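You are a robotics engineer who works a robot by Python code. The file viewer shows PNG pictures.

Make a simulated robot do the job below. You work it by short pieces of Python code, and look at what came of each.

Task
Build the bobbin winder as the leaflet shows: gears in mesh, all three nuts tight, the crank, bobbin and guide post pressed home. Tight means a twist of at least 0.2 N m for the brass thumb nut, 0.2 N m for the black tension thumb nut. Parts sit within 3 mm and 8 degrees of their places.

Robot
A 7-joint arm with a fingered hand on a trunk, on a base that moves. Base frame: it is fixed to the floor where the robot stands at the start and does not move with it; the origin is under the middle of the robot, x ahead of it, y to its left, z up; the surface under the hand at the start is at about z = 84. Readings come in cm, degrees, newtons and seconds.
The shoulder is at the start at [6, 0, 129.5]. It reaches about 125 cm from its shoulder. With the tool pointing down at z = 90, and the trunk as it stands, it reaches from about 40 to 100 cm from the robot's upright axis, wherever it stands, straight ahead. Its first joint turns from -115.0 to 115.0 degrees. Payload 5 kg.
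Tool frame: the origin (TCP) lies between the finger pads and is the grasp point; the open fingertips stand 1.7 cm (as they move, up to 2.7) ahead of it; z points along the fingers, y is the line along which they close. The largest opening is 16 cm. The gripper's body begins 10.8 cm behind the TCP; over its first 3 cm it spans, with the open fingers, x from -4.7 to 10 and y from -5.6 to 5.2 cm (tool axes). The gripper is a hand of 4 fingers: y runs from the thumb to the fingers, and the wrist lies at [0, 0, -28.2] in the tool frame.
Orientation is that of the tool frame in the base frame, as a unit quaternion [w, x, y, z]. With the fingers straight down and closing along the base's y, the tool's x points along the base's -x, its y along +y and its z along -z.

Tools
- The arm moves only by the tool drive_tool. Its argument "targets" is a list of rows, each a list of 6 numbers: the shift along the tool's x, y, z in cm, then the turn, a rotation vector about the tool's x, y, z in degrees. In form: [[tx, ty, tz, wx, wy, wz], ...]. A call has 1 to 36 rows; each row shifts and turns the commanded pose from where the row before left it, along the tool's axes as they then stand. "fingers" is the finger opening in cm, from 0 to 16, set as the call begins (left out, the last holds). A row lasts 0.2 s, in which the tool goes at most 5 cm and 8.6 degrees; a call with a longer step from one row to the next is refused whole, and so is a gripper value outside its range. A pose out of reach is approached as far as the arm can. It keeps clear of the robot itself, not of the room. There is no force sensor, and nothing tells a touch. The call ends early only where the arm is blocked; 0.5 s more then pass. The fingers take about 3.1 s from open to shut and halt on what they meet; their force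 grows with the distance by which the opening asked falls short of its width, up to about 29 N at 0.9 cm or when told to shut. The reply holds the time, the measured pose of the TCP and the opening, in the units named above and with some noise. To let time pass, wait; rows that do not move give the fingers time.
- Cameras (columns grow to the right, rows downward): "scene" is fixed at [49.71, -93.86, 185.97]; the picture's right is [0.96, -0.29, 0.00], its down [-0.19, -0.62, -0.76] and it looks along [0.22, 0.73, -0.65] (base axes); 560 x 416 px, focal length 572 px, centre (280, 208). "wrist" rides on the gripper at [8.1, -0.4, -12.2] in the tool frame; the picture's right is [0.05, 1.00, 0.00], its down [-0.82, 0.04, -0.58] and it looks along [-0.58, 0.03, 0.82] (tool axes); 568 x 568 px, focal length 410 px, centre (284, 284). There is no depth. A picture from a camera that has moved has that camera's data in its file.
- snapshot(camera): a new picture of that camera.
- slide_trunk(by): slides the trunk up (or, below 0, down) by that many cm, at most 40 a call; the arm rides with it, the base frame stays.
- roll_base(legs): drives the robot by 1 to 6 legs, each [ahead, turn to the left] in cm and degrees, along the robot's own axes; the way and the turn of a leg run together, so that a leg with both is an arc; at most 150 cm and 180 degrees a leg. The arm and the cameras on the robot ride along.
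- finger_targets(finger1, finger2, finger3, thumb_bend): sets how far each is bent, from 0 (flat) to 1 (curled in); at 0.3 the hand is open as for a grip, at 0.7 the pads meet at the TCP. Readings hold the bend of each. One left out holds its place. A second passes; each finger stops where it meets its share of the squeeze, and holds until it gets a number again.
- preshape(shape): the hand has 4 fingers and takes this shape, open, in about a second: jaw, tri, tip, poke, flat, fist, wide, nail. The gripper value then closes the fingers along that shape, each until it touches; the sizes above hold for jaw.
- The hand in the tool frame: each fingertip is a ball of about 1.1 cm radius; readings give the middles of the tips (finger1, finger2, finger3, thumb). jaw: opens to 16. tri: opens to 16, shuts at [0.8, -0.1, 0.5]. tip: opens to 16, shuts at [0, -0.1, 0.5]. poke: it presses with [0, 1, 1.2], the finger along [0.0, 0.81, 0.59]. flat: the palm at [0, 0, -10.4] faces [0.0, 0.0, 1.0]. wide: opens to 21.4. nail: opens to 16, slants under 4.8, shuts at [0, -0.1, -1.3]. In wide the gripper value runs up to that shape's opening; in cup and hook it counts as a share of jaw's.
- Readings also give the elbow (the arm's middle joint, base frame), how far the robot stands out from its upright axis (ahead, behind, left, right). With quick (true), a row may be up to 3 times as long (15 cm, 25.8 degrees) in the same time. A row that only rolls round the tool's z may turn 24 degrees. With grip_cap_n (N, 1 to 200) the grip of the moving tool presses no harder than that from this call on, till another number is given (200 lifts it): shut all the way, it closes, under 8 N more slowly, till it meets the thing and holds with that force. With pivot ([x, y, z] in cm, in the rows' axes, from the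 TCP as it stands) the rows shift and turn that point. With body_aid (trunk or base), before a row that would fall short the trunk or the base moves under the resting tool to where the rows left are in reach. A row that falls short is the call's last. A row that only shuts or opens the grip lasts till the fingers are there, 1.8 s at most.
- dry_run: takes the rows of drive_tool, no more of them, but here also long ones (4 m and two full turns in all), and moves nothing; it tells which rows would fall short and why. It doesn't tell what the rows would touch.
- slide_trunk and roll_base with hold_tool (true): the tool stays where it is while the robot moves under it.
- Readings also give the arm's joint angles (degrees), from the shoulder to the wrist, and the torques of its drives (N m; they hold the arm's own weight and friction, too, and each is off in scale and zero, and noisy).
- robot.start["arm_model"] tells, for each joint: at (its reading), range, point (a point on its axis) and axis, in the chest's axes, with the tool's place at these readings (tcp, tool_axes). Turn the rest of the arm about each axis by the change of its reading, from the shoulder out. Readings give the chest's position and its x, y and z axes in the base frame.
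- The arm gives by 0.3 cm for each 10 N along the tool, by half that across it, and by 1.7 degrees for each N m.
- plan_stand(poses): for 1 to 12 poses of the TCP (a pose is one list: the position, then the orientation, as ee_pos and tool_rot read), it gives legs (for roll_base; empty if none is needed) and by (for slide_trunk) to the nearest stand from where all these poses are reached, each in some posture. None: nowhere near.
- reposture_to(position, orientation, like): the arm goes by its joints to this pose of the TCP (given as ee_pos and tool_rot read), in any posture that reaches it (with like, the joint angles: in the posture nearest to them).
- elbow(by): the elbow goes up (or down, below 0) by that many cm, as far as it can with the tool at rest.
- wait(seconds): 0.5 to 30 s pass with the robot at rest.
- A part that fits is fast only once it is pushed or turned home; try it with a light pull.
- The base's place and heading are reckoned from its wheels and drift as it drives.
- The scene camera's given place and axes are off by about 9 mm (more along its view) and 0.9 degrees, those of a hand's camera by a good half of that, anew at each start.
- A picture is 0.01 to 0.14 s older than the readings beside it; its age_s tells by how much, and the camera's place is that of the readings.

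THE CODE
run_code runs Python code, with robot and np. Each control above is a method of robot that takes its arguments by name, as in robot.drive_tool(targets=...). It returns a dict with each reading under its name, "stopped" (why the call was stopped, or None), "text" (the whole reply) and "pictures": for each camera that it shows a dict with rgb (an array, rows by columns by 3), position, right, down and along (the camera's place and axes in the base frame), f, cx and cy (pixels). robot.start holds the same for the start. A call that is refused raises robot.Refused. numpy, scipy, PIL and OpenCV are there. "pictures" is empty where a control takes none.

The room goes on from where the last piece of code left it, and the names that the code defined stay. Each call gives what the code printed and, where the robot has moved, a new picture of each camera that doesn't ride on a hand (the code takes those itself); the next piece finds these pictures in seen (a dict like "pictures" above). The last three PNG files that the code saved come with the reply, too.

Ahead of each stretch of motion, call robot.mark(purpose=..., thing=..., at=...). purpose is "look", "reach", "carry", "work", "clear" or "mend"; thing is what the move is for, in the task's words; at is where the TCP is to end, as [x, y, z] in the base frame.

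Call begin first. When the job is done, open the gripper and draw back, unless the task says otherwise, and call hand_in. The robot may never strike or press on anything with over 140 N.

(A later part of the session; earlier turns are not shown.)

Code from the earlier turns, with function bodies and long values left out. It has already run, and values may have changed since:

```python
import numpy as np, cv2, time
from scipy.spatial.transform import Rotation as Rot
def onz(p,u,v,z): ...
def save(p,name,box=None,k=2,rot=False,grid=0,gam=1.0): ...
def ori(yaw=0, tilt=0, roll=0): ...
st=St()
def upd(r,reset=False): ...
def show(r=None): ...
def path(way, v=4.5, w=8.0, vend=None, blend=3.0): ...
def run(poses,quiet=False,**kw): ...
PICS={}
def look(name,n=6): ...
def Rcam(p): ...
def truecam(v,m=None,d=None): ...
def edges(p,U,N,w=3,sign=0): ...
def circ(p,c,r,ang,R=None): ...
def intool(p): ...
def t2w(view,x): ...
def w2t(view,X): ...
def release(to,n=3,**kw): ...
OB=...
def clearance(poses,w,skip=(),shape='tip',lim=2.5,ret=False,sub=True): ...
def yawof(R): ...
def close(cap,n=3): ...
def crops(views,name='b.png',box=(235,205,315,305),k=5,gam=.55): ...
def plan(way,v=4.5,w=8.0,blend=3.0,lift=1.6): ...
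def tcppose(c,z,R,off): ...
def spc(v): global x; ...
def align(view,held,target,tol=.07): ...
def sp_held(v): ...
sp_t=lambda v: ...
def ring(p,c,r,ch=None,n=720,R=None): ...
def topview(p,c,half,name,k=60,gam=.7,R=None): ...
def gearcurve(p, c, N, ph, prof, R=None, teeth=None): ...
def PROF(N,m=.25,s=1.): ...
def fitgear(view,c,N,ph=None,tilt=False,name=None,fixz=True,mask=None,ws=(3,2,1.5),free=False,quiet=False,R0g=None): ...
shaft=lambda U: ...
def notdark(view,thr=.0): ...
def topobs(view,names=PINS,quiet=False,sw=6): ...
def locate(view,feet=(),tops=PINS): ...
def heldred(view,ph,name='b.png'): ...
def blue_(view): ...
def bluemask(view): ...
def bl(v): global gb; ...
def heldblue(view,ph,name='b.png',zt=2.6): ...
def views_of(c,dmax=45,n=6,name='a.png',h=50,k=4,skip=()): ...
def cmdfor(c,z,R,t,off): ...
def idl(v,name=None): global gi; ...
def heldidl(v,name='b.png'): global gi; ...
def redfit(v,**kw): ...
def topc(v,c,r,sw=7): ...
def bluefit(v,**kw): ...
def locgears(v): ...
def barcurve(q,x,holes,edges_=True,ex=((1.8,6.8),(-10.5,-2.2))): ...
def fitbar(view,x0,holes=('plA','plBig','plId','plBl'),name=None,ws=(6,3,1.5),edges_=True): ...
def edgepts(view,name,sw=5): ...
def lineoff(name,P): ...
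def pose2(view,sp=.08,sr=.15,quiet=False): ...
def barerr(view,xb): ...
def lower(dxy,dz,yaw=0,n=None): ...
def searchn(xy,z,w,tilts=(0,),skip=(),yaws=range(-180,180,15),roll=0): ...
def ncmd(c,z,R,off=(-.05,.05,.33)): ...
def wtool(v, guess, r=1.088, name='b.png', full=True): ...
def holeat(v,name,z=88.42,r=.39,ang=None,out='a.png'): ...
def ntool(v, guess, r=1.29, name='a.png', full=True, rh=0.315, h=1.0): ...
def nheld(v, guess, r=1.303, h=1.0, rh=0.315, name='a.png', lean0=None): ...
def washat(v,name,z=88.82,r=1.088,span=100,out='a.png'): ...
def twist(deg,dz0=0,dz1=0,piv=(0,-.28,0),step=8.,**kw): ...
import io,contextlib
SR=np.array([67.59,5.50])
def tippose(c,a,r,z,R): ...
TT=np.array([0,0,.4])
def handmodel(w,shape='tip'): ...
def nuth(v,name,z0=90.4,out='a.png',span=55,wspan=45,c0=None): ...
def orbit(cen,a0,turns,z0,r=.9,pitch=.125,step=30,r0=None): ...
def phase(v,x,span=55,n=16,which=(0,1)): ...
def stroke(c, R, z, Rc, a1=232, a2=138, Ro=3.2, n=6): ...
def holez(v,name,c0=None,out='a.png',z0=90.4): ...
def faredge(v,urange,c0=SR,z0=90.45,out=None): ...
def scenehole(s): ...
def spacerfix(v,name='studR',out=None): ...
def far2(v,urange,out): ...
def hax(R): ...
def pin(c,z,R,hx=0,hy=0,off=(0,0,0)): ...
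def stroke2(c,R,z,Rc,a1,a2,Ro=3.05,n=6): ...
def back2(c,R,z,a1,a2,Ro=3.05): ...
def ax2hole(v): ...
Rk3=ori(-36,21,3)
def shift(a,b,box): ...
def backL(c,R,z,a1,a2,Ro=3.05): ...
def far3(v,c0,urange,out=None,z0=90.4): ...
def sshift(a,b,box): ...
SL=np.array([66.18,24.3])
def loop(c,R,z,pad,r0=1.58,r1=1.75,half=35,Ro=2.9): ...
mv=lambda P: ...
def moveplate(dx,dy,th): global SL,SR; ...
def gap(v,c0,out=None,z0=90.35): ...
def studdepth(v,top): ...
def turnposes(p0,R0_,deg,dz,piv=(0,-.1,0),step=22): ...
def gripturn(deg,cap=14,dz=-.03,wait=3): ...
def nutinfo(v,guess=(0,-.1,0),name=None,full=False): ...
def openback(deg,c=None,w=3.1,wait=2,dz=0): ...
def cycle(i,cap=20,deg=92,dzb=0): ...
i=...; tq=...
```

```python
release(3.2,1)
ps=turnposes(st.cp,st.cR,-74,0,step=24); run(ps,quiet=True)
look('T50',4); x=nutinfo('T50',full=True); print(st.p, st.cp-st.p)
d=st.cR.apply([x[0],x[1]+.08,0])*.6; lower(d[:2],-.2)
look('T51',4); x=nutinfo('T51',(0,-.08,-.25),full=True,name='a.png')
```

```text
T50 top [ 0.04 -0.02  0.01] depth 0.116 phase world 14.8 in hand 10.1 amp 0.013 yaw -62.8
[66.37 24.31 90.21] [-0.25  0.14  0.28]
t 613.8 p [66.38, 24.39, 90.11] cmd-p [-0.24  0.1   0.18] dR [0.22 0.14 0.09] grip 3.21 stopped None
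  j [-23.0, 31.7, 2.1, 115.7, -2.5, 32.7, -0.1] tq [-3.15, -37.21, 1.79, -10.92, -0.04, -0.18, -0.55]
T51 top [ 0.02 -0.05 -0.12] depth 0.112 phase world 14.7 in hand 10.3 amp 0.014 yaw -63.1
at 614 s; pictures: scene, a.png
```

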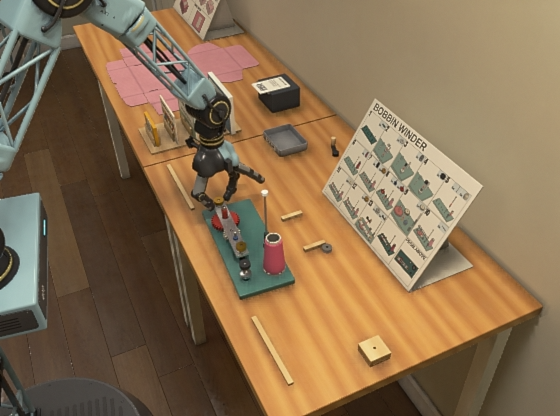

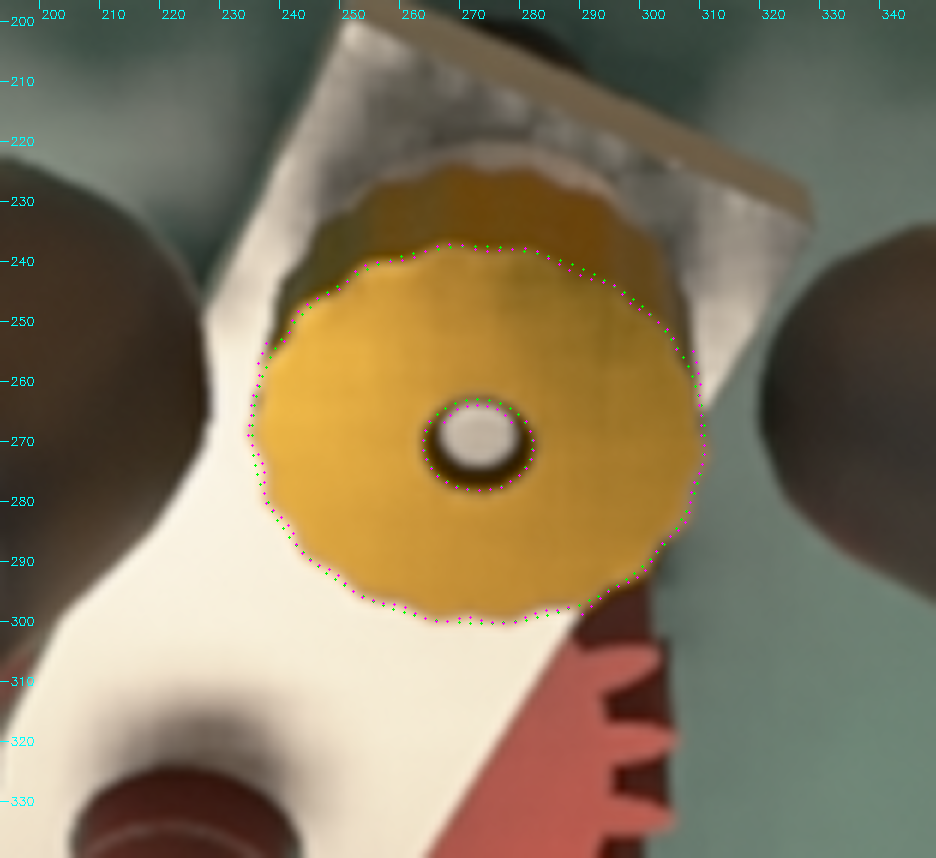

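```python
run([(st.cp+[0,0,-.08],st.cR)]*3,fingers=0,grip_cap_n=29); look('T52',3); nutinfo('T52',(0,-.08,-.2)); print(st.r['fingertips'][1],st.r['fingertips'][3])
for k in range(3):
    run(turnposes(st.cp,st.cR,18,0,step=12)); look(f'T53_{k}',3); x=nutinfo(f'T53_{k}',(0,-.08,-.2))
    if st.r['joint torques'][6]>-.3: break
crops(['T52']+[f'T53_{j}' for j in range(k+1)],box=(225,215,320,310),k=3,gam=.8)
```

```text
t 615.8 p [66.35, 24.41, 90.09] cmd-p [-0.21  0.08  0.12] dR [0.22 0.14 0.09] grip 1.93 stopped None
  j [-23.0, 31.8, 2.1, 115.7, -2.5, 32.6, -0.1] tq [-2.17, -31.69, 1.43, -8.99, 0.02, -0.45, -0.73]
T52 top [-0.02 -0.06 -0.12] depth 0.124 phase world 14.0 in hand 9.6 amp 0.015 yaw -63.1
[0.0, 1.51, 0.42] [-0.03, -1.87, 0.17]
t 616.8 p [66.35, 24.4, 90.07] cmd-p [-0.2   0.06  0.14] dR [ 0.05  0.41 -0.49] grip 1.94 stopped None
  j [-26.6, 31.7, -2.2, 115.9, 1.8, 32.3, 13.5] tq [-3.45, -34.8, 0.31, -10.02, 0.26, -0.33, -0.39]
T53_0 top [-0.06 -0.03 -0.11] depth 0.144 phase world 8.8 in hand 21.8 amp 0.012 yaw -80.5
t 617.8 p [66.35, 24.42, 90.08] cmd-p [-0.2   0.01  0.13] dR [-0.16  0.01 -0.56] grip 1.94 stopped None
  j [-29.8, 31.9, -6.4, 115.7, 6.6, 32.7, 27.2] tq [-2.92, -34.31, -0.28, -11.41, 0.12, -0.8, -0.12]
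T53_1 top [-0.15 -0.01 -0.01] depth 0.156 phase world 13.3 in hand 21.8 amp 0.013 yaw -98.4
at 618 s; pictures: scene, b.png
```

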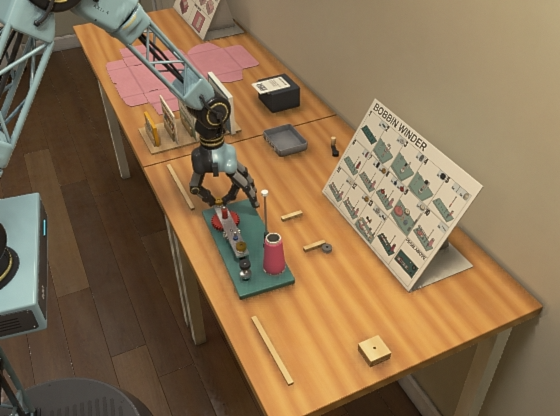

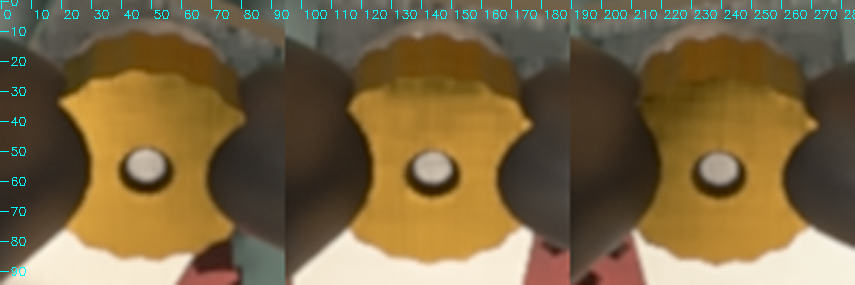

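```python
def outline(v,x,ang):
    q=intool(PICS[v]); Rl=(Rcam(truecam(v))*Rcam(q).inv()).inv(); a0=np.degrees(np.arctan2(*Rl.inv().apply([1,0,0])[1::-1]))
    U,N=circ(q,np.array(x,float),1.303,a0+ang,Rl); E,m=edges(q,U,N,2.); pw=truecam(v); c=t2w(v,x); P=np.array([onz(pw,u,v_,c[2]) for u,v_ in E])-c
    return np.arctan2(P[:,1],P[:,0]),np.hypot(P[:,0],P[:,1])
def ph(a,rr,n):
    k=np.linalg.lstsq(np.c_[np.cos(n*a),np.sin(n*a),np.ones_like(a),np.cos(a),np.sin(a),np.cos(2*a),np.sin(2*a)],rr,rcond=None)[0]; return round(np.degrees(np.arctan2(k[1],k[0]))/n%(360/n),1),round(np.hypot(k[0],k[1]),3)
for v,x in (('T38',[0,-.11,.05]),('T51',[.02,-.05,-.12]),('T2',[.03,-.23,-.44])):
    a,rr=outline(v,x,np.arange(0,360,1.)); print(v,[(n,ph(a,rr,n)[1]) for n in range(14,22)])
crops(['T52','T53_0','T53_1'],box=(232,215,312,305),k=5,gam=.7)
```

```text
T38 [(14, np.float64(0.007)), (15, np.float64(0.003)), (16, np.float64(0.004)), (17, np.float64(0.003)), (18, np.float64(0.02)), (19, np.float64(0.005)), (20, np.float64(0.002)), (21, np.float64(0.0))]
T51 [(14, np.float64(0.004)), (15, np.float64(0.006)), (16, np.float64(0.004)), (17, np.float64(0.006)), (18, np.float64(0.019)), (19, np.float64(0.003)), (20, np.float64(0.006)), (21, np.float64(0.002))]
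T2 [(14, np.float64(0.002)), (15, np.float64(0.002)), (16, np.float64(0.003)), (17, np.float64(0.003)), (18, np.float64(0.02)), (19, np.float64(0.002)), (20, np.float64(0.001)), (21, np.float64(0.001))]
at 618 s; pictures: b.png
```

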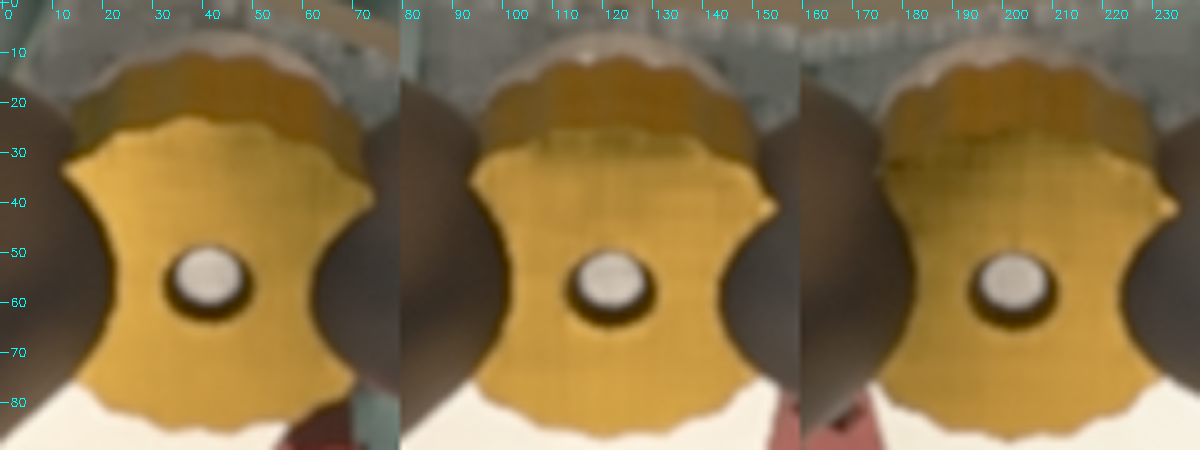

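```python
def nutinfo(v,guess=(0,-.1,0),name=None,full=False):
    with contextlib.redirect_stdout(io.StringIO()): x=ntool(v,list(guess),r=1.303,name=name,full=full)
    a,rr=outline(v,x,np.r_[np.arange(-45,46,1.),180+np.arange(-42,43,1.)])
    k=np.linalg.lstsq(np.c_[np.cos(18*a),np.sin(18*a),np.ones_like(a),np.cos(a),np.sin(a),np.cos(2*a)],rr,rcond=None)[0]; p_=np.degrees(np.arctan2(k[1],k[0]))/18
    yw=yawof(PICS[v]['tR']); print(v,'top',np.round(x,2),'depth',round(studdepth(v,x),3),'phase world',round(p_%20,1),'in hand',round((p_-yw)%20,1),'amp',round(np.hypot(k[0],k[1]),3),'yaw',round(yw,1)); return x
for v in ['T38','T39','T40','T41','T42','T43a','T43b','T44a','T44b','T45a','T45b','T46a','T46b','T47a','T47b','T48a','T48b','T49a','T49b','T50','T51','T52','T53_0','T53_1']: nutinfo(v,(0,-.08,-.08))
```

```text
T38 top [ 0.03 -0.11  0.01] depth 0.332 phase world 13.6 in hand 15.8 amp 0.021 yaw -42.2
T39 top [ 0.06 -0.1  -0.08] depth 0.324 phase world 5.6 in hand 2.8 amp 0.026 yaw -137.2
T40 top [ 0.06 -0.09 -0.03] depth 0.312 phase world 5.6 in hand 7.4 amp 0.025 yaw -41.8
T41 top [ 0.08 -0.09 -0.12] depth 0.312 phase world 9.5 in hand 11.3 amp 0.022 yaw -41.8
T42 top [ 0.07 -0.09 -0.13] depth 0.288 phase world 15.9 in hand 13.4 amp 0.02 yaw -137.4
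T43a top [ 0.06 -0.06 -0.12] depth 0.28 phase world 0.3 in hand 2.2 amp 0.021 yaw -41.9
T43b top [ 0.06 -0.06 -0.12] depth 0.252 phase world 6.6 in hand 4.1 amp 0.025 yaw -137.4
T44a top [ 0.03 -0.09 -0.14] depth 0.244 phase world 9.2 in hand 11.4 amp 0.027 yaw -42.2
T44b top [ 0.06 -0.1  -0.15] depth 0.232 phase world 18.0 in hand 15.2 amp 0.021 yaw -137.2
T45a top [ 0.05 -0.1  -0.08] depth 0.228 phase world 0.0 in hand 2.0 amp 0.019 yaw -41.9
T45b top [ 0.06 -0.05 -0.13] depth 0.208 phase world 9.0 in hand 6.1 amp 0.025 yaw -137.2
T46a top [-0.22 -0.08 -0.13] depth 0.208 phase world 9.2 in hand 11.7 amp 0.025 yaw -42.6
T46b top [-0.06 -0.04 -0.15] depth 0.18 phase world 3.3 in hand 0.7 amp 0.027 yaw -137.4
T47a top [-0.04 -0.06 -0.11] depth 0.172 phase world 3.4 in hand 5.3 amp 0.022 yaw -41.9
T47b top [-0.   -0.09 -0.14] depth 0.16 phase world 14.7 in hand 12.0 amp 0.022 yaw -137.3
T48a top [ 0.04 -0.1  -0.02] depth 0.16 phase world 15.3 in hand 0.3 amp 0.025 yaw -45.0
T48b top [ 0.04 -0.08 -0.06] depth 0.144 phase world 11.2 in hand 8.4 amp 0.024 yaw -137.2
T49a top [-0.05 -0.09 -0.04] depth 0.144 phase world 11.4 in hand 16.5 amp 0.024 yaw -45.2
T49b top [ 0.24 -0.09 -0.02] depth 0.124 phase world 6.7 in hand 4.0 amp 0.026 yaw -137.3
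T50 top [-0.01 -0.03  0.08] depth 0.12 phase world 7.2 in hand 9.9 amp 0.025 yaw -62.8
T51 top [-0.03 -0.06 -0.05] depth 0.112 phase world 6.9 in hand 10.0 amp 0.023 yaw -63.1
T52 top [-0.03 -0.06 -0.11] depth 0.124 phase world 5.7 in hand 8.8 amp 0.026 yaw -63.1
T53_0 top [-0.07 -0.03 -0.1 ] depth 0.144 phase world 18.8 in hand 19.3 amp 0.022 yaw -80.5
T53_1 top [-0.15 -0.01 -0.01] depth 0.156 phase world 1.7 in hand 0.1 amp 0.023 yaw -98.4
at 618 s; pictures: none, as the robot has not moved
```

```python
OB['nutL']=(*SL,1.32,90.12); OB['nutR']=(*SR,1.32,90.25)
def fpose(c,a,r,z,R,w,off=(0,0,0)): return (np.r_[c[0]+r*np.cos(np.radians(a)),c[1]+r*np.sin(np.radians(a)),z]-R.apply([0,1.1+w/2,.55])+off,R)
skR=['table','nutR','studR','wwR','spR']
for w in (6,10):
 for ro in (-6,0):
  for ti in (12,22):
    out=[]
    for yw in range(-60,-25,5):
        R_=ori(yw,ti,ro); pad=yw+90
        ps=[fpose(SR,pad+a,r_,89.85,R_,w) for a in (30,0,-40) for r_ in (2.0,2.8)]
        o=clearance(ps,w,skip=skR+['bridge'],shape='tip',lim=9,ret=True,sub=False); out.append(f'{yw}:{o[0][0][0]}({o[0][1][:4]})')
    print(w,ro,ti,' '.join(out))
```

```text
6 -6 12 -60:-1.47(slee) -55:-1.47(post) -50:-1.37(post) -45:-1.51(post) -40:-0.93(post) -35:-0.85(tnut) -30:-1.31(tnut)
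6 -6 22 -60:-1.57(post) -55:-1.51(post) -50:-1.5(post) -45:-1.23(post) -40:-0.89(slee) -35:-0.68(tnut) -30:-1.21(tnut)
6 0 12 -60:-1.59(post) -55:-1.51(post) -50:-1.34(post) -45:-1.57(post) -40:-1.09(post) -35:-1.03(tnut) -30:-1.57(tnut)
6 0 22 -60:-1.4(post) -55:-1.46(post) -50:-1.65(post) -45:-1.31(post) -40:-0.74(post) -35:-1.0(tnut) -30:-1.55(tnut)
10 -6 12 -60:-1.19(post) -55:-1.42(post) -50:-1.24(slee) -45:-1.39(post) -40:-1.42(post) -35:-1.27(slee) -30:-1.27(slee)
10 -6 22 -60:-1.33(post) -55:-1.26(post) -50:-1.38(post) -45:-1.28(post) -40:-1.08(post) -35:-1.18(post) -30:-1.02(post)
10 0 12 -60:-1.12(post) -55:-1.39(post) -50:-1.18(post) -45:-1.31(post) -40:-1.36(post) -35:-1.15(post) -30:-1.05(post)
10 0 22 -60:-1.26(post) -55:-1.28(post) -50:-1.31(post) -45:-1.26(post) -40:-1.09(post) -35:-1.22(post) -30:-0.9(post)
at 618 s; pictures: none, as the robot has not moved
```

```python
robot.mark(purpose='clear',thing='brass thumb nut',at=[65,23.5,94.8])
release(3.3,1); look('T54',4); nutinfo('T54',(0,-.08,-.1),full=True)
ps=plan([(st.cp+[-1.2,-.6,4.8],ori(-78,8,2))],v=2.5,lift=1.2); clearance(ps,3.3,skip=['table','nutL','studL','wwL','spL','bridge'],shape='tip',lim=2)
run(ps,quiet=True)
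r=robot.preshape(shape='poke'); upd(r)
OFF=np.array([-.06,.18,.22]); zb=90.08; Rc=1.72
st0=tippose(SR,238,3.05,zb,Rk3)
mid=path([(np.array([62.0,14,95]),ori(-50,18,3)),(st0[0]+[-2.3,.8,3.8],Rk3),(st0[0]+[-.4,.1,1.0],Rk3),st0],v=3.2,blend=2)
o=clearance([(p_-OFF,R2_) for p_,R2_ in mid],0,skip=['table','studR','wwR','spR'],shape='poke',lim=2,ret=True); print(o,len(mid))
S=stroke2(SR,Rk3,zb,Rc,238,143,n=7); B=backL(SR,Rk3,zb,238,143,Ro=2.95)
o2=clearance([(p_-OFF,R2_) for p_,R2_ in S+B],0,skip=['table','studR','wwR','spR','nutR'],shape='poke',lim=2,ret=True); print(o2)
if o[0][0][0]>.35:
    robot.mark(purpose='reach',thing='brass thumb nut',at=[float(v) for v in st0[0]-OFF])
    run(mid); p=look('T55',4); print(st.r['fingertips'][3], t2w('T55',TT)); save(p,'a.png',k=2,gam=.6)
```

```text
T54 top [-0.09 -0.13 -0.21] depth 0.132 phase world 0.7 in hand 19.6 amp 0.019 yaw -98.9
clear 7 [('redG', 1.92, 'ftip', 0)]
[((0.48, 'ttip', 9), 'nutR'), ((0.73, 'ttip', 9), 'bridge'), ((1.0, 'ttip', 9), 'tnut'), ((1.7, 'idle', 9), 'blue')] 10
[((0.41, 'ttip', 8), 'bridge'), ((0.89, 'idle', 1), 'blue'), ((1.03, 'ttip', 13), 'tnut'), ((1.84, 'ttip', 8), 'blueG'), ((1.86, 'ttip', 8), 'blueH')]
t 625.4 p [66.05, 2.91, 90.4] cmd-p [-0.14  0.33  0.27] dR [0.01 0.09 0.2 ] grip 0.0 stopped None
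  j [-30.0, 25.7, -22.5, 135.4, -42.5, 5.3, -1.6] tq [-4.26, -28.22, -2.19, -8.84, -0.15, -0.45, -0.49]
[-0.06, 0.01, 0.53] [66.21  3.   90.09]
at 625 s; pictures: scene, a.png
```

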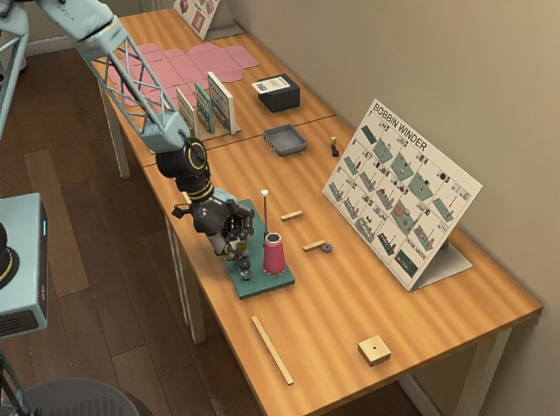

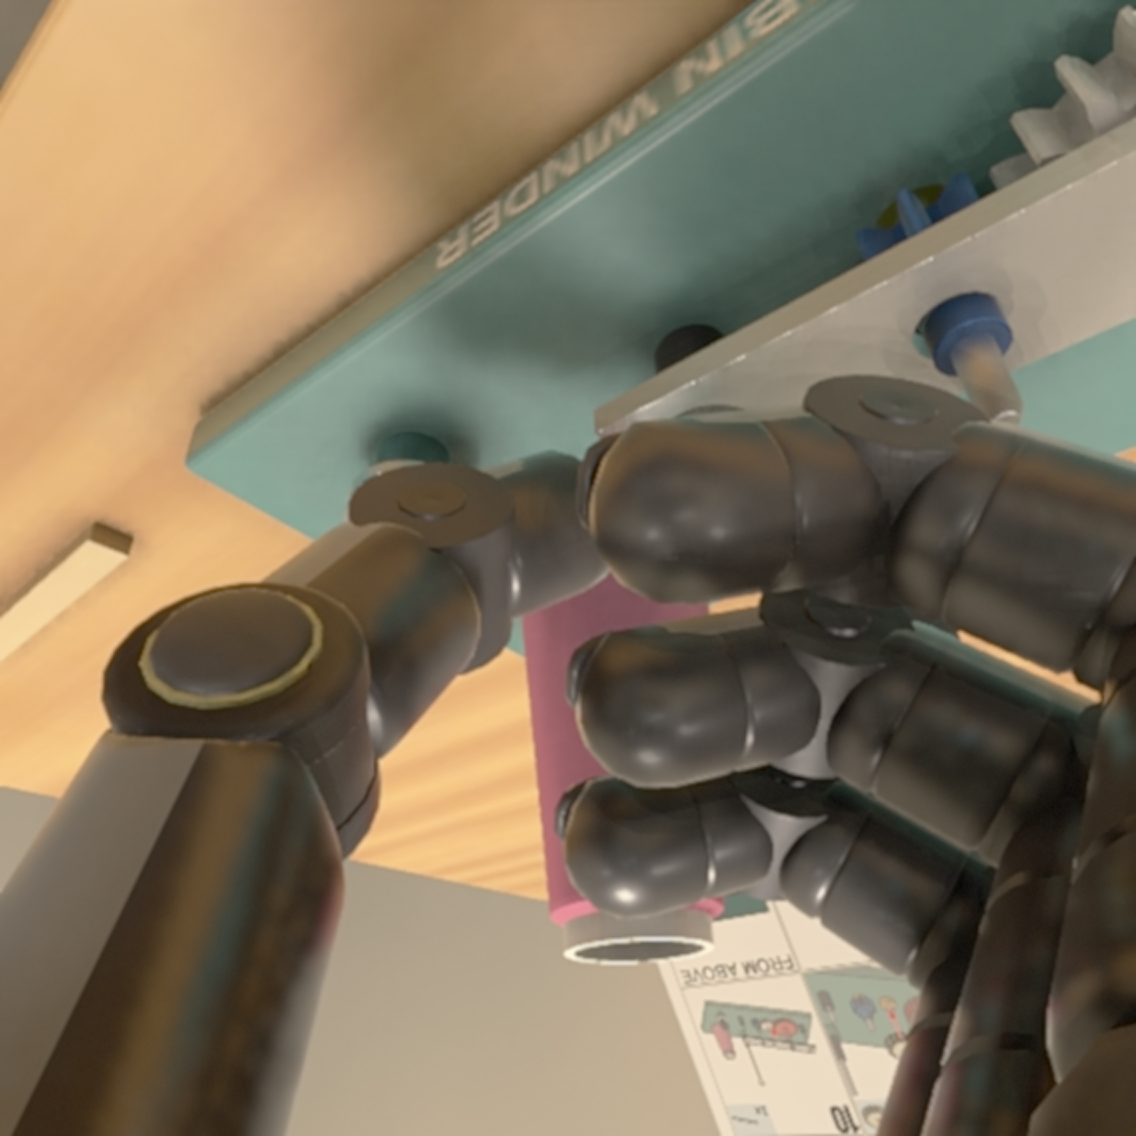

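```python
def rdepth(v):
    with contextlib.redirect_stdout(io.StringIO()): P=holez(v,'',c0=SR,out=None,z0=90.15)
    d=studdepth(v,w2t(v,P)); print(v,'hole',P,'depth',round(d,3)); return d
robot.mark(purpose='work',thing='brass thumb nut',at=[float(v) for v in S[-1][0]-OFF])
Sv=stroke2(SR,Rk3,zb,Rc,238,163,n=6); Bv=back2(SR,Rk3,zb,238,163,Ro=2.95)
run(S+B+S+B+Sv); print(st.r['fingertips'][3]); look('T56'); rdepth('T56'); crops(['T29','T56'],box=(272,280,322,325),k=10,gam=.7)
```

```text
t 632.9 p [65.59, 5.86, 90.26] cmd-p [0.29 0.47 0.41] dR [ 0.19 -0.31  0.53] grip 0.0 stopped None
  j [-34.1, 26.1, -22.7, 134.9, -40.8, 7.2, 0.6] tq [-5.09, -33.25, -0.86, -19.77, -0.42, -3.64, -0.8]
[-0.04, -0.36, 0.56]
T56 hole [67.67  5.51 90.14] depth 0.208
at 633 s; pictures: scene, b.png
```

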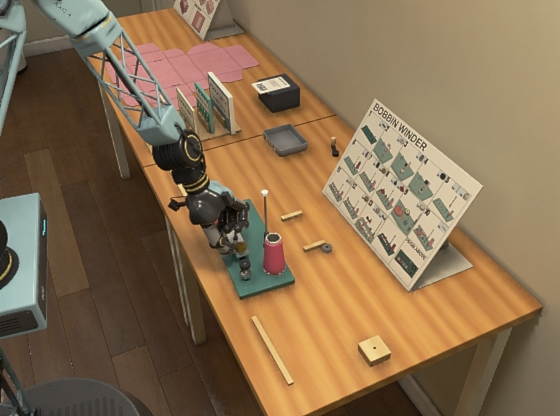

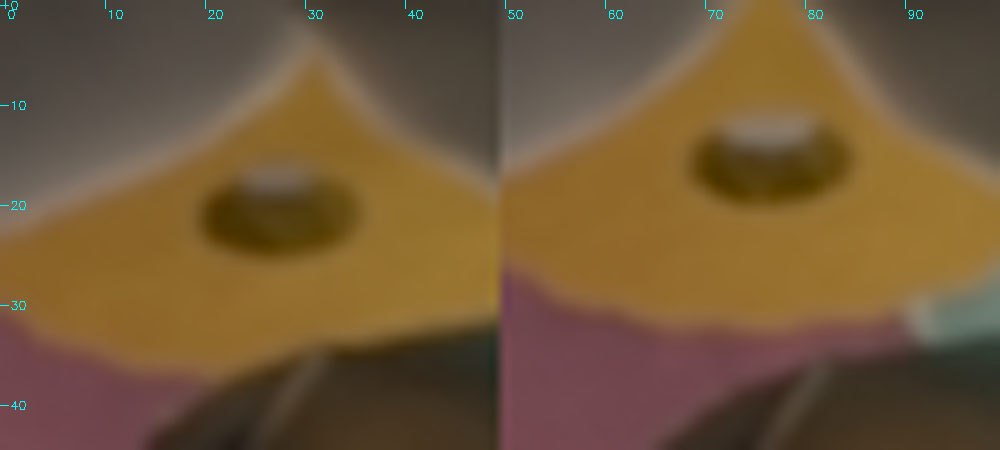

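```python
Rc=1.56; zb=90.1
S=stroke2(SR,Rk3,zb,Rc,236,145,n=7); B=backL(SR,Rk3,zb,236,145,Ro=2.95); Sv=stroke2(SR,Rk3,zb,Rc,236,163,n=6); Bv=back2(SR,Rk3,zb,236,163,Ro=2.95)
run(Bv+S+B+Sv); print(st.r['fingertips'][3]); look('T57'); d=rdepth('T57')
if st.r['fingertips'][3][1]>-.8 and d>.15:
    run(Bv+S+B+Sv); print(st.r['fingertips'][3]); look('T58'); rdepth('T58'); crops(['T56','T57','T58'],box=(272,280,322,325),k=8,gam=.7)
else: crops(['T56','T57'],box=(272,280,322,325),k=8,gam=.7)
```

```text
t 638.6 p [66.04, 5.41, 90.36] cmd-p [-0.01  0.87  0.33] dR [ 1.06 -0.47  0.8 ] grip 0.0 stopped None
  j [-34.1, 26.3, -23.0, 134.4, -41.0, 7.8, 0.4] tq [-12.81, -31.65, 7.32, -15.8, 0.14, -5.09, -0.55]
[-0.04, -0.98, 0.91]
T57 hole [67.78  5.71 89.78] depth 0.504
at 639 s; pictures: scene, b.png
```

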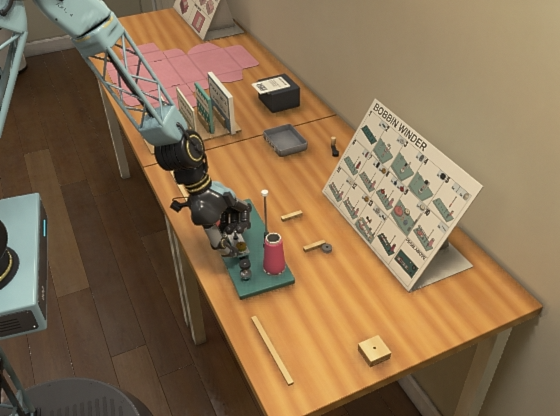

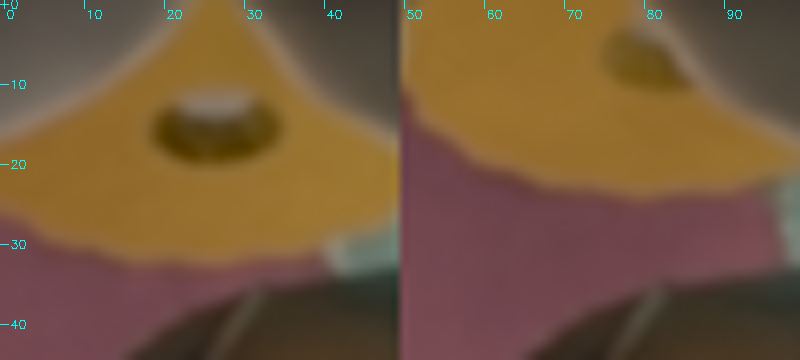

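```python
print('thumb',t2w('T57',st.r['fingertips'][3])[:2]-SR,t2w('T57',st.r['fingertips'][3])[2])
Rc=1.7; zb=90.12; a1=212
S=stroke2(SR,Rk3,zb,Rc,a1,140,n=6); B=back2(SR,Rk3,zb,a1,140,Ro=2.95); Sv=stroke2(SR,Rk3,zb,Rc,a1,163,n=4); Bv=back2(SR,Rk3,zb,a1,163,Ro=2.95)
free=[tippose(SR,190,2.3,90.25,Rk3),tippose(SR,205,3.0,90.35,Rk3),tippose(SR,212,3.0,90.15,Rk3)]
robot.mark(purpose='mend',thing='brass thumb nut',at=[float(v) for v in free[-1][0]-OFF]); run(free,quiet=True); look('T58',4)
robot.mark(purpose='work',thing='brass thumb nut',at=[float(v) for v in Sv[-1][0]-OFF])
run(S+B+S+B+Sv); print(st.r['fingertips'][3]); look('T59'); d=rdepth('T59'); crops(['T56','T59'],box=(272,280,322,325),k=10,gam=.7)
```

```text
thumb [-2.18 -1.12] 89.66689942138821
t 646.0 p [65.82, 5.8, 90.52] cmd-p [0.08 0.52 0.19] dR [ 0.39 -0.13  0.43] grip 0.0 stopped None
  j [-34.2, 26.0, -22.9, 134.8, -40.7, 7.3, 0.3] tq [-7.56, -31.23, 3.53, -16.3, -0.13, -3.52, -0.63]
[0.0, -0.58, 0.67]
T59 hole [67.68  5.52 90.21] depth 0.16
at 647 s; pictures: scene, b.png
```

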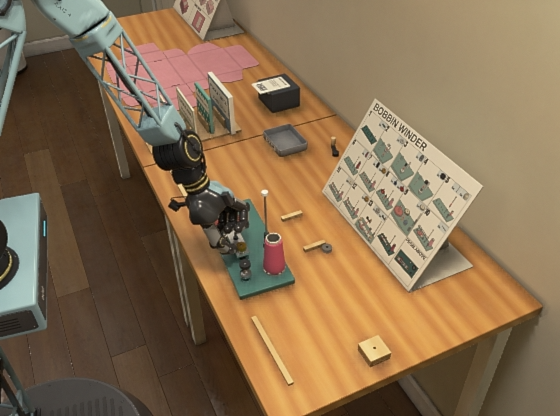

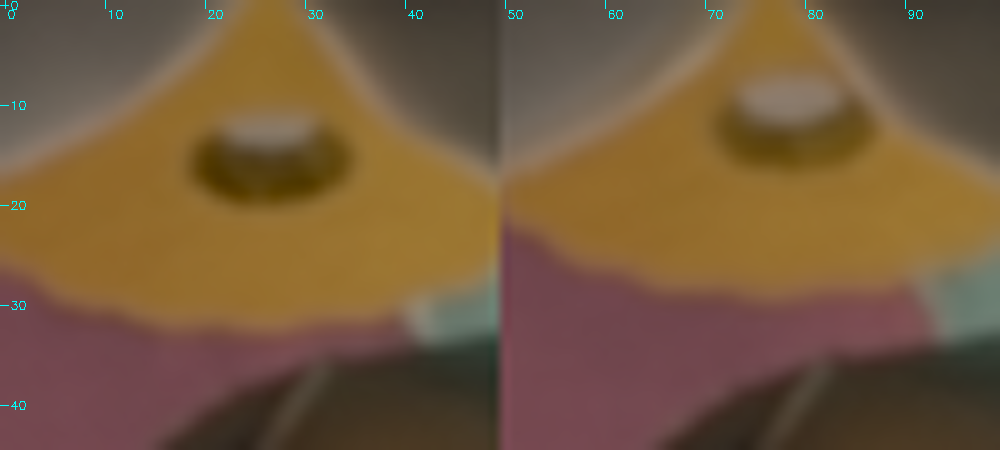

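```python
def phfar(v):
    with contextlib.redirect_stdout(io.StringIO()): P=holez(v,'',c0=SR,out=None,z0=90.15)
    a,rr=outline(v,w2t(v,P),180+np.arange(-50,20,1.)); k=np.linalg.lstsq(np.c_[np.cos(18*a),np.sin(18*a),np.ones_like(a),np.cos(a),np.sin(a)],rr,rcond=None)[0]
    print(v,'phase',round(np.degrees(np.arctan2(k[1],k[0]))/18%20,1),round(np.hypot(k[0],k[1]),3))
run(Bv+S+B+Sv); print(st.r['fingertips'][3]); look('T60'); d=rdepth('T60'); crops(['T56','T59','T60'],box=(272,280,322,325),k=8,gam=.7)
for v in ('T56','T59','T60'): phfar(v)
```

```text
t 651.5 p [65.79, 5.74, 90.6] cmd-p [0.11 0.58 0.11] dR [ 0.39 -0.13  0.43] grip 0.0 stopped None
  j [-34.1, 25.9, -22.8, 134.8, -40.5, 7.4, 0.1] tq [-8.54, -30.44, 3.21, -15.75, -0.03, -3.83, -0.57]
[0.03, -0.69, 0.69]
T60 hole [67.69  5.54 90.31] depth 0.16
T56 phase 9.3 0.021
T59 phase 5.7 0.026
T60 phase 18.7 0.011
at 652 s; pictures: scene, b.png
```

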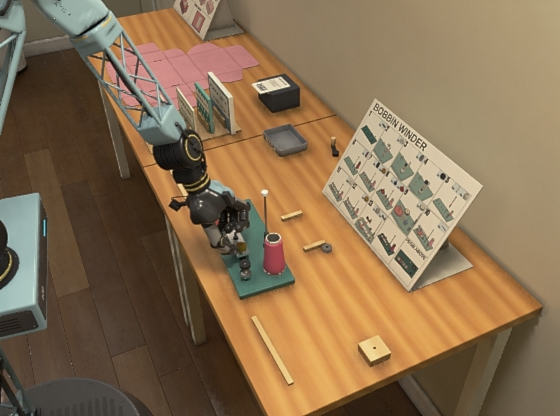

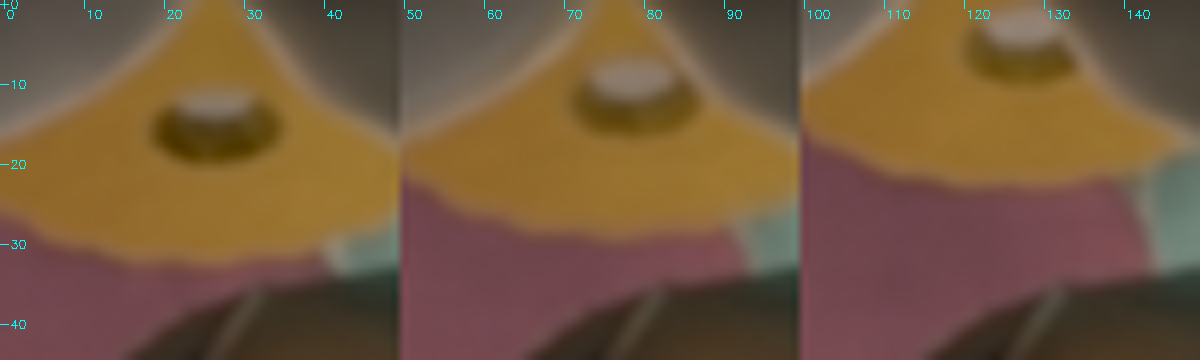

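```python
OB['nutR']=(*SR,1.32,90.15)
for ro in (0,3,6):
  for ti in (10,14,18,22):
    out=[]
    for yw in range(-54,-16,4):
        R_=ori(yw,ti,ro); o=clearance([pin(SR,89.75,R_)],2.6,skip=skR+['bridge'],shape='tip',lim=9,ret=True,sub=False); out.append(f'{yw}:{o[0][0][0]}({o[0][1][:4]})')
    print(ro,ti,' '.join(out))
```

```text
0 10 -54:-0.75(post) -50:-0.26(post) -46:0.23(post) -42:0.69(post) -38:1.15(post) -34:1.18(idle) -30:0.87(idle) -26:0.66(idle) -22:0.43(blue) -18:-0.01(red)
0 14 -54:-0.19(post) -50:0.31(post) -46:0.8(post) -42:1.28(post) -38:1.36(blue) -34:1.05(idle) -30:0.71(idle) -26:0.47(idle) -22:0.32(blue) -18:-0.13(red)
0 18 -54:0.36(post) -50:0.85(post) -46:1.32(post) -42:1.54(blue) -38:1.28(blue) -34:0.95(idle) -30:0.57(idle) -26:0.3(idle) -22:0.16(idle) -18:-0.23(red)
0 22 -54:0.65(post) -50:1.07(post) -46:1.45(slee) -42:1.45(blue) -38:1.17(blue) -34:0.86(idle) -30:0.45(idle) -26:0.14(idle) -22:-0.03(idle) -18:-0.32(red)
3 10 -54:-0.74(post) -50:-0.26(post) -46:0.23(post) -42:0.69(post) -38:1.15(post) -34:1.2(blue) -30:0.95(blue) -26:0.71(blue) -22:0.48(blue) -18:-0.08(red)
3 14 -54:-0.18(post) -50:0.32(post) -46:0.8(post) -42:1.28(post) -38:1.35(blue) -34:1.1(blue) -30:0.85(blue) -26:0.61(blue) -22:0.39(blue) -18:-0.24(red)
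3 18 -54:0.29(post) -50:0.74(post) -46:1.23(post) -42:1.5(blue) -38:1.25(blue) -34:1.0(blue) -30:0.75(blue) -26:0.51(blue) -22:0.29(blue) -18:-0.37(red)
3 22 -54:0.56(post) -50:1.01(post) -46:1.47(post) -42:1.41(blue) -38:1.15(blue) -34:0.89(blue) -30:0.63(blue) -26:0.39(blue) -22:0.17(blue) -18:-0.48(red)
6 10 -54:-0.72(post) -50:-0.25(post) -46:0.24(post) -42:0.7(post) -38:1.15(post) -34:1.23(blue) -30:0.99(blue) -26:0.77(blue) -22:0.55(blue) -18:-0.01(red)
6 14 -54:-0.17(post) -50:0.3(post) -46:0.79(post) -42:1.29(post) -38:1.35(blue) -34:1.12(blue) -30:0.88(blue) -26:0.66(blue) -22:0.45(blue) -18:-0.28(red)
6 18 -54:0.17(post) -50:0.65(post) -46:1.14(post) -42:1.48(blue) -38:1.24(blue) -34:1.0(blue) -30:0.77(blue) -26:0.55(blue) -22:0.28(red) -18:-0.5(red)
6 22 -54:0.49(post) -50:0.96(post) -46:1.43(post) -42:1.37(blue) -38:1.13(blue) -34:0.89(blue) -30:0.66(blue) -26:0.44(blue) -22:0.08(red) -18:-0.64(red)
at 652 s; pictures: none, as the robot has not moved
```

```python
Rq=ori(-30,18,3); OFF=np.array([-.08,.25,.25])
hi=(np.array([63.8,6.9,96.2]),ori(-35,19,3))
out=[tippose(SR,175,2.4,90.2,Rk3),tippose(SR,182,3.1,90.7,Rk3)]
p0=st.cp.copy(); st.cp=out[-1][0]; out+=path([hi],v=2.5); st.cp=p0
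print(clearance([(p_-OFF,R2_) for p_,R2_ in out[1:]],0,skip=skR,shape='poke',lim=2,ret=True))
for w in (3,8,16): clearance([(hi[0]-OFF,hi[1])],w,skip=['table'],shape='tip',lim=3)
tg=pin(SR,90.75,Rq,off=OFF)
p0,R0_=st.cp.copy(),st.cR; st.cp,st.cR=hi
n=15; f=(1-np.cos(np.linspace(0,np.pi,n+1)[1:]))/2; rv=(hi[1].inv()*Rq).as_rotvec()
dn=[(hi[0]+(tg[0]-hi[0])*[t,t,t**1.5],hi[1]*Rot.from_rotvec(rv*t)) for t in f]; st.cp,st.cR=p0,R0_
for i in (3,6,8,10,12,14): print(i,end=' '); clearance([(dn[i][0]-OFF,dn[i][1])],max(3.2,16-.95*i),skip=['table'],shape='tip',lim=1.8)
```

```text
[((1.48, 'ttip', 0), 'bridge')]
clear 1 [('red', 2.87, 'idle', 0)]
clear 1 [('red', 2.87, 'idle', 0)]
clear 1 [('red', 2.87, 'idle', 0)]
3 clear 1 []
6 clear 1 []
8 clear 1 []
10 clear 1 [('blue', 1.28, 'ftip', 0), ('tnut', 1.4, 'ttip', 0)]
12 clear 1 [('nutR', 1.1, 'ttip', 0), ('blue', 1.17, 'ftip', 0), ('bridge', 1.4, 'idle', 0), ('tnut', 1.48, 'ttip', 0)]
14 clear 1 [('nutR', 0.31, 'ttip', 0), ('blue', 1.2, 'ftip', 0), ('bridge', 1.2, 'ttip', 0), ('wwR', 1.25, 'ttip', 0), ('studR', 1.3, 'ttip', 0)]
at 652 s; pictures: none, as the robot has not moved
```

```python
robot.mark(purpose='reach',thing='brass thumb nut',at=[float(v) for v in pin(SR,89.8,Rq)[0]])
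run(out,quiet=True)
r=robot.preshape(shape='tip'); upd(r)
run(dn,fingers=3.2,grip_cap_n=20); print(st.r['fingertips'])
p=look('T61'); x=nutinfo('T61',w2t('T61',np.r_[SR,90.18]),name='a.png',full=True); save(p,'b.png',k=2,gam=.7); print(t2w('T61',x))
```

```text
t 658.1 p [67.59, 5.92, 91.26] cmd-p [-0.05  0.06  0.22] dR [-0.04  0.04 -0.08] grip 3.28 stopped None
  j [-18.9, 24.3, -9.0, 132.0, -34.7, 9.9, -15.8] tq [-4.49, -29.77, -0.72, -7.99, -0.17, -0.58, -0.6]
[[3.08, 12.47, -1.47], [-0.01, 2.58, 0.53], [-3.05, 12.47, -1.5], [0.06, -2.89, 0.34]]
T61 top [ 0.02 -0.28  0.98] depth 0.152 phase world 10.4 in hand 0.3 amp 0.022 yaw -29.9
[67.68  5.66 90.13]
at 658 s; pictures: scene, a.png, b.png
```

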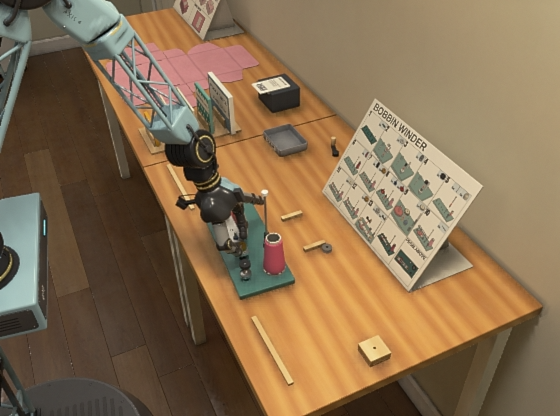

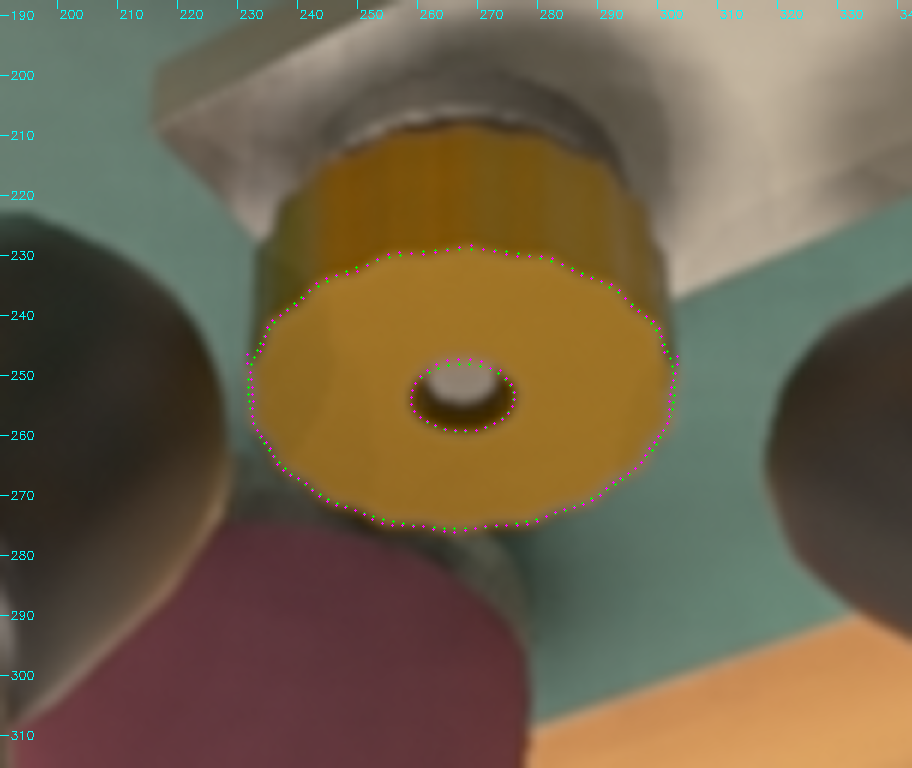

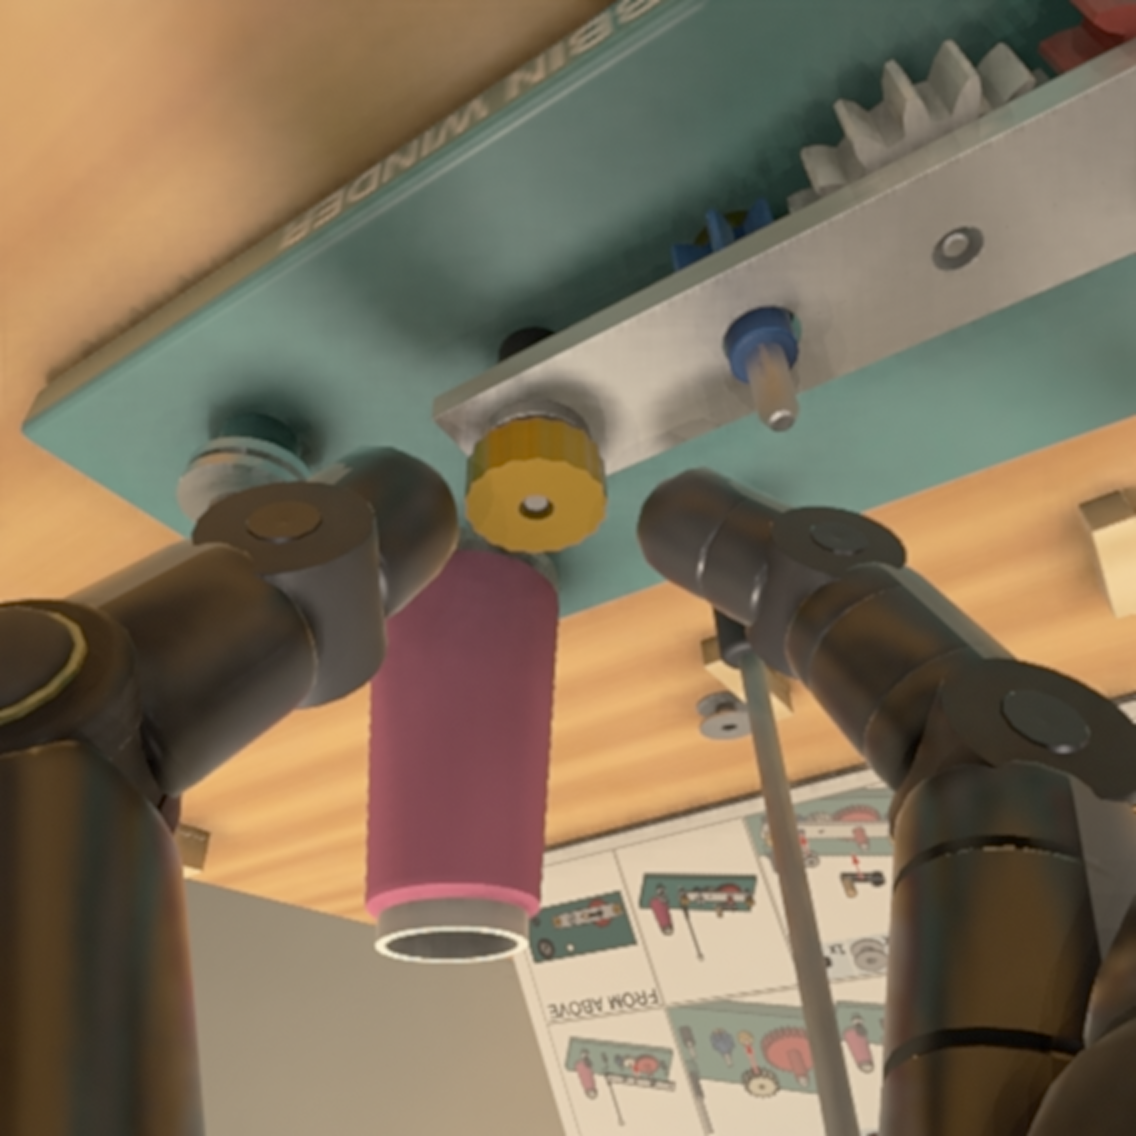

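```python
d=st.cR.apply(x-[-.14,-.06,-.03]); print(d)
lower(d[:2]*.7,d[2])
p=look('T62'); x=nutinfo('T62',(-.14,-.06,-.03),name='a.png',full=True)
```

```text
[ 0.05 -0.23 -1.02]
t 659.2 p [67.77, 5.7, 90.16] cmd-p [-0.19  0.13  0.3 ] dR [-0.04  0.04 -0.08] grip 3.28 stopped None
  j [-19.7, 25.7, -10.2, 132.1, -35.3, 8.4, -15.3] tq [-3.76, -30.44, 0.18, -9.71, 0.07, -0.5, -0.64]
T62 top [-0.08 -0.1  -0.05] depth 0.156 phase world 10.9 in hand 0.8 amp 0.024 yaw -29.9
at 659 s; pictures: scene, a.png
```

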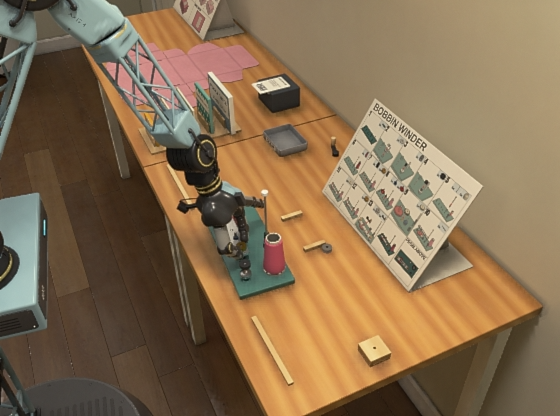

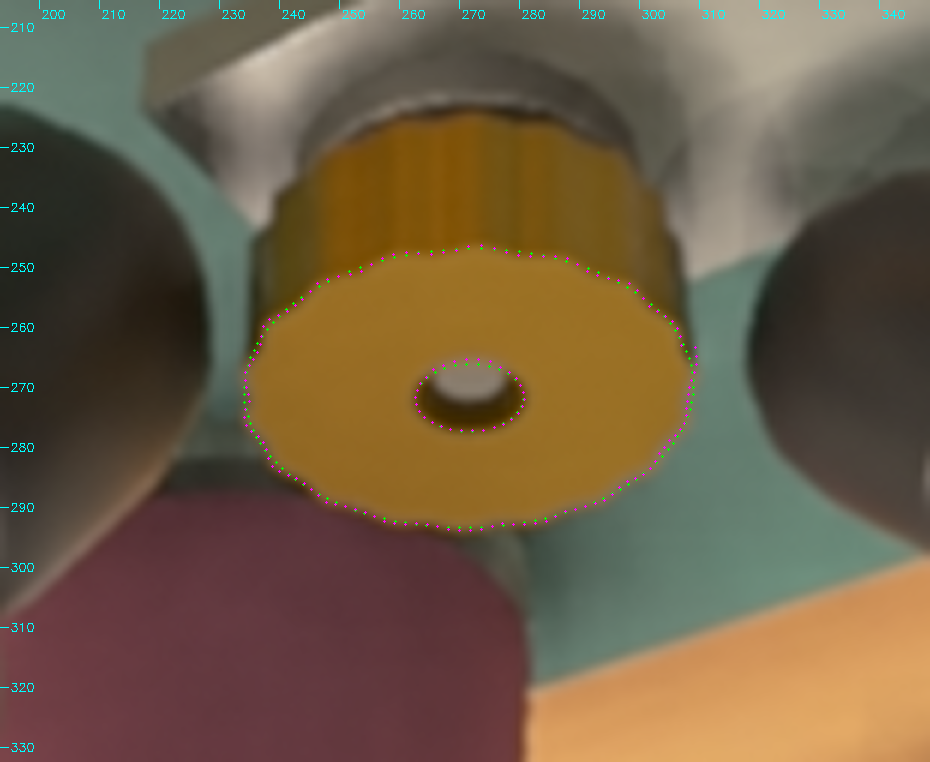

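```python
robot.mark(purpose='work',thing='brass thumb nut',at=[67.75,5.7,90.15])
PV=(.03,-.11,.3)
close(22,2); show(); look('T63',3); nutinfo('T63',(-.08,-.1,-.05)); print(st.r['fingertips'][1],st.r['fingertips'][3])
run(turnposes(st.cp,st.cR,21,0,piv=PV,step=7.5)); look('T64',3); nutinfo('T64',(-.08,-.1,-.05)); print(st.r['fingertips'][1],st.r['fingertips'][3])
crops(['T62','T63','T64'],box=(225,215,320,310),k=4,gam=.8)
```

```text
t 660.7 p [67.63, 5.74, 90.45] cmd-p [-0.05  0.09  0.01] dR [-0.04  0.04 -0.08] grip 1.09 stopped None
  j [-19.5, 25.3, -10.0, 132.2, -35.2, 8.6, -15.4] tq [-3.95, -28.64, 1.93, -9.19, 0.1, -1.31, -0.53]
T63 top [-0.04 -0.01  0.13] depth 0.16 phase world 11.0 in hand 0.9 amp 0.025 yaw -29.9
[-0.02, 2.12, 0.76] [-0.04, -2.44, 0.71]
t 662.0 p [67.58, 5.64, 90.46] cmd-p [0.04 0.18 0.  ] dR [ 0.21 -0.15 -0.16] grip 0.28 stopped None
  j [-27.0, 27.2, -15.4, 129.0, -29.5, 16.4, 1.8] tq [-5.15, -28.76, -0.2, -10.6, -0.08, -0.78, -0.51]
T64 top [-0.    0.14  0.25] depth 0.148 phase world 12.4 in hand 3.2 amp 0.024 yaw -50.8
[0.06, 2.1, 0.96] [0.0, -2.11, 0.58]
at 662 s; pictures: scene, b.png
```

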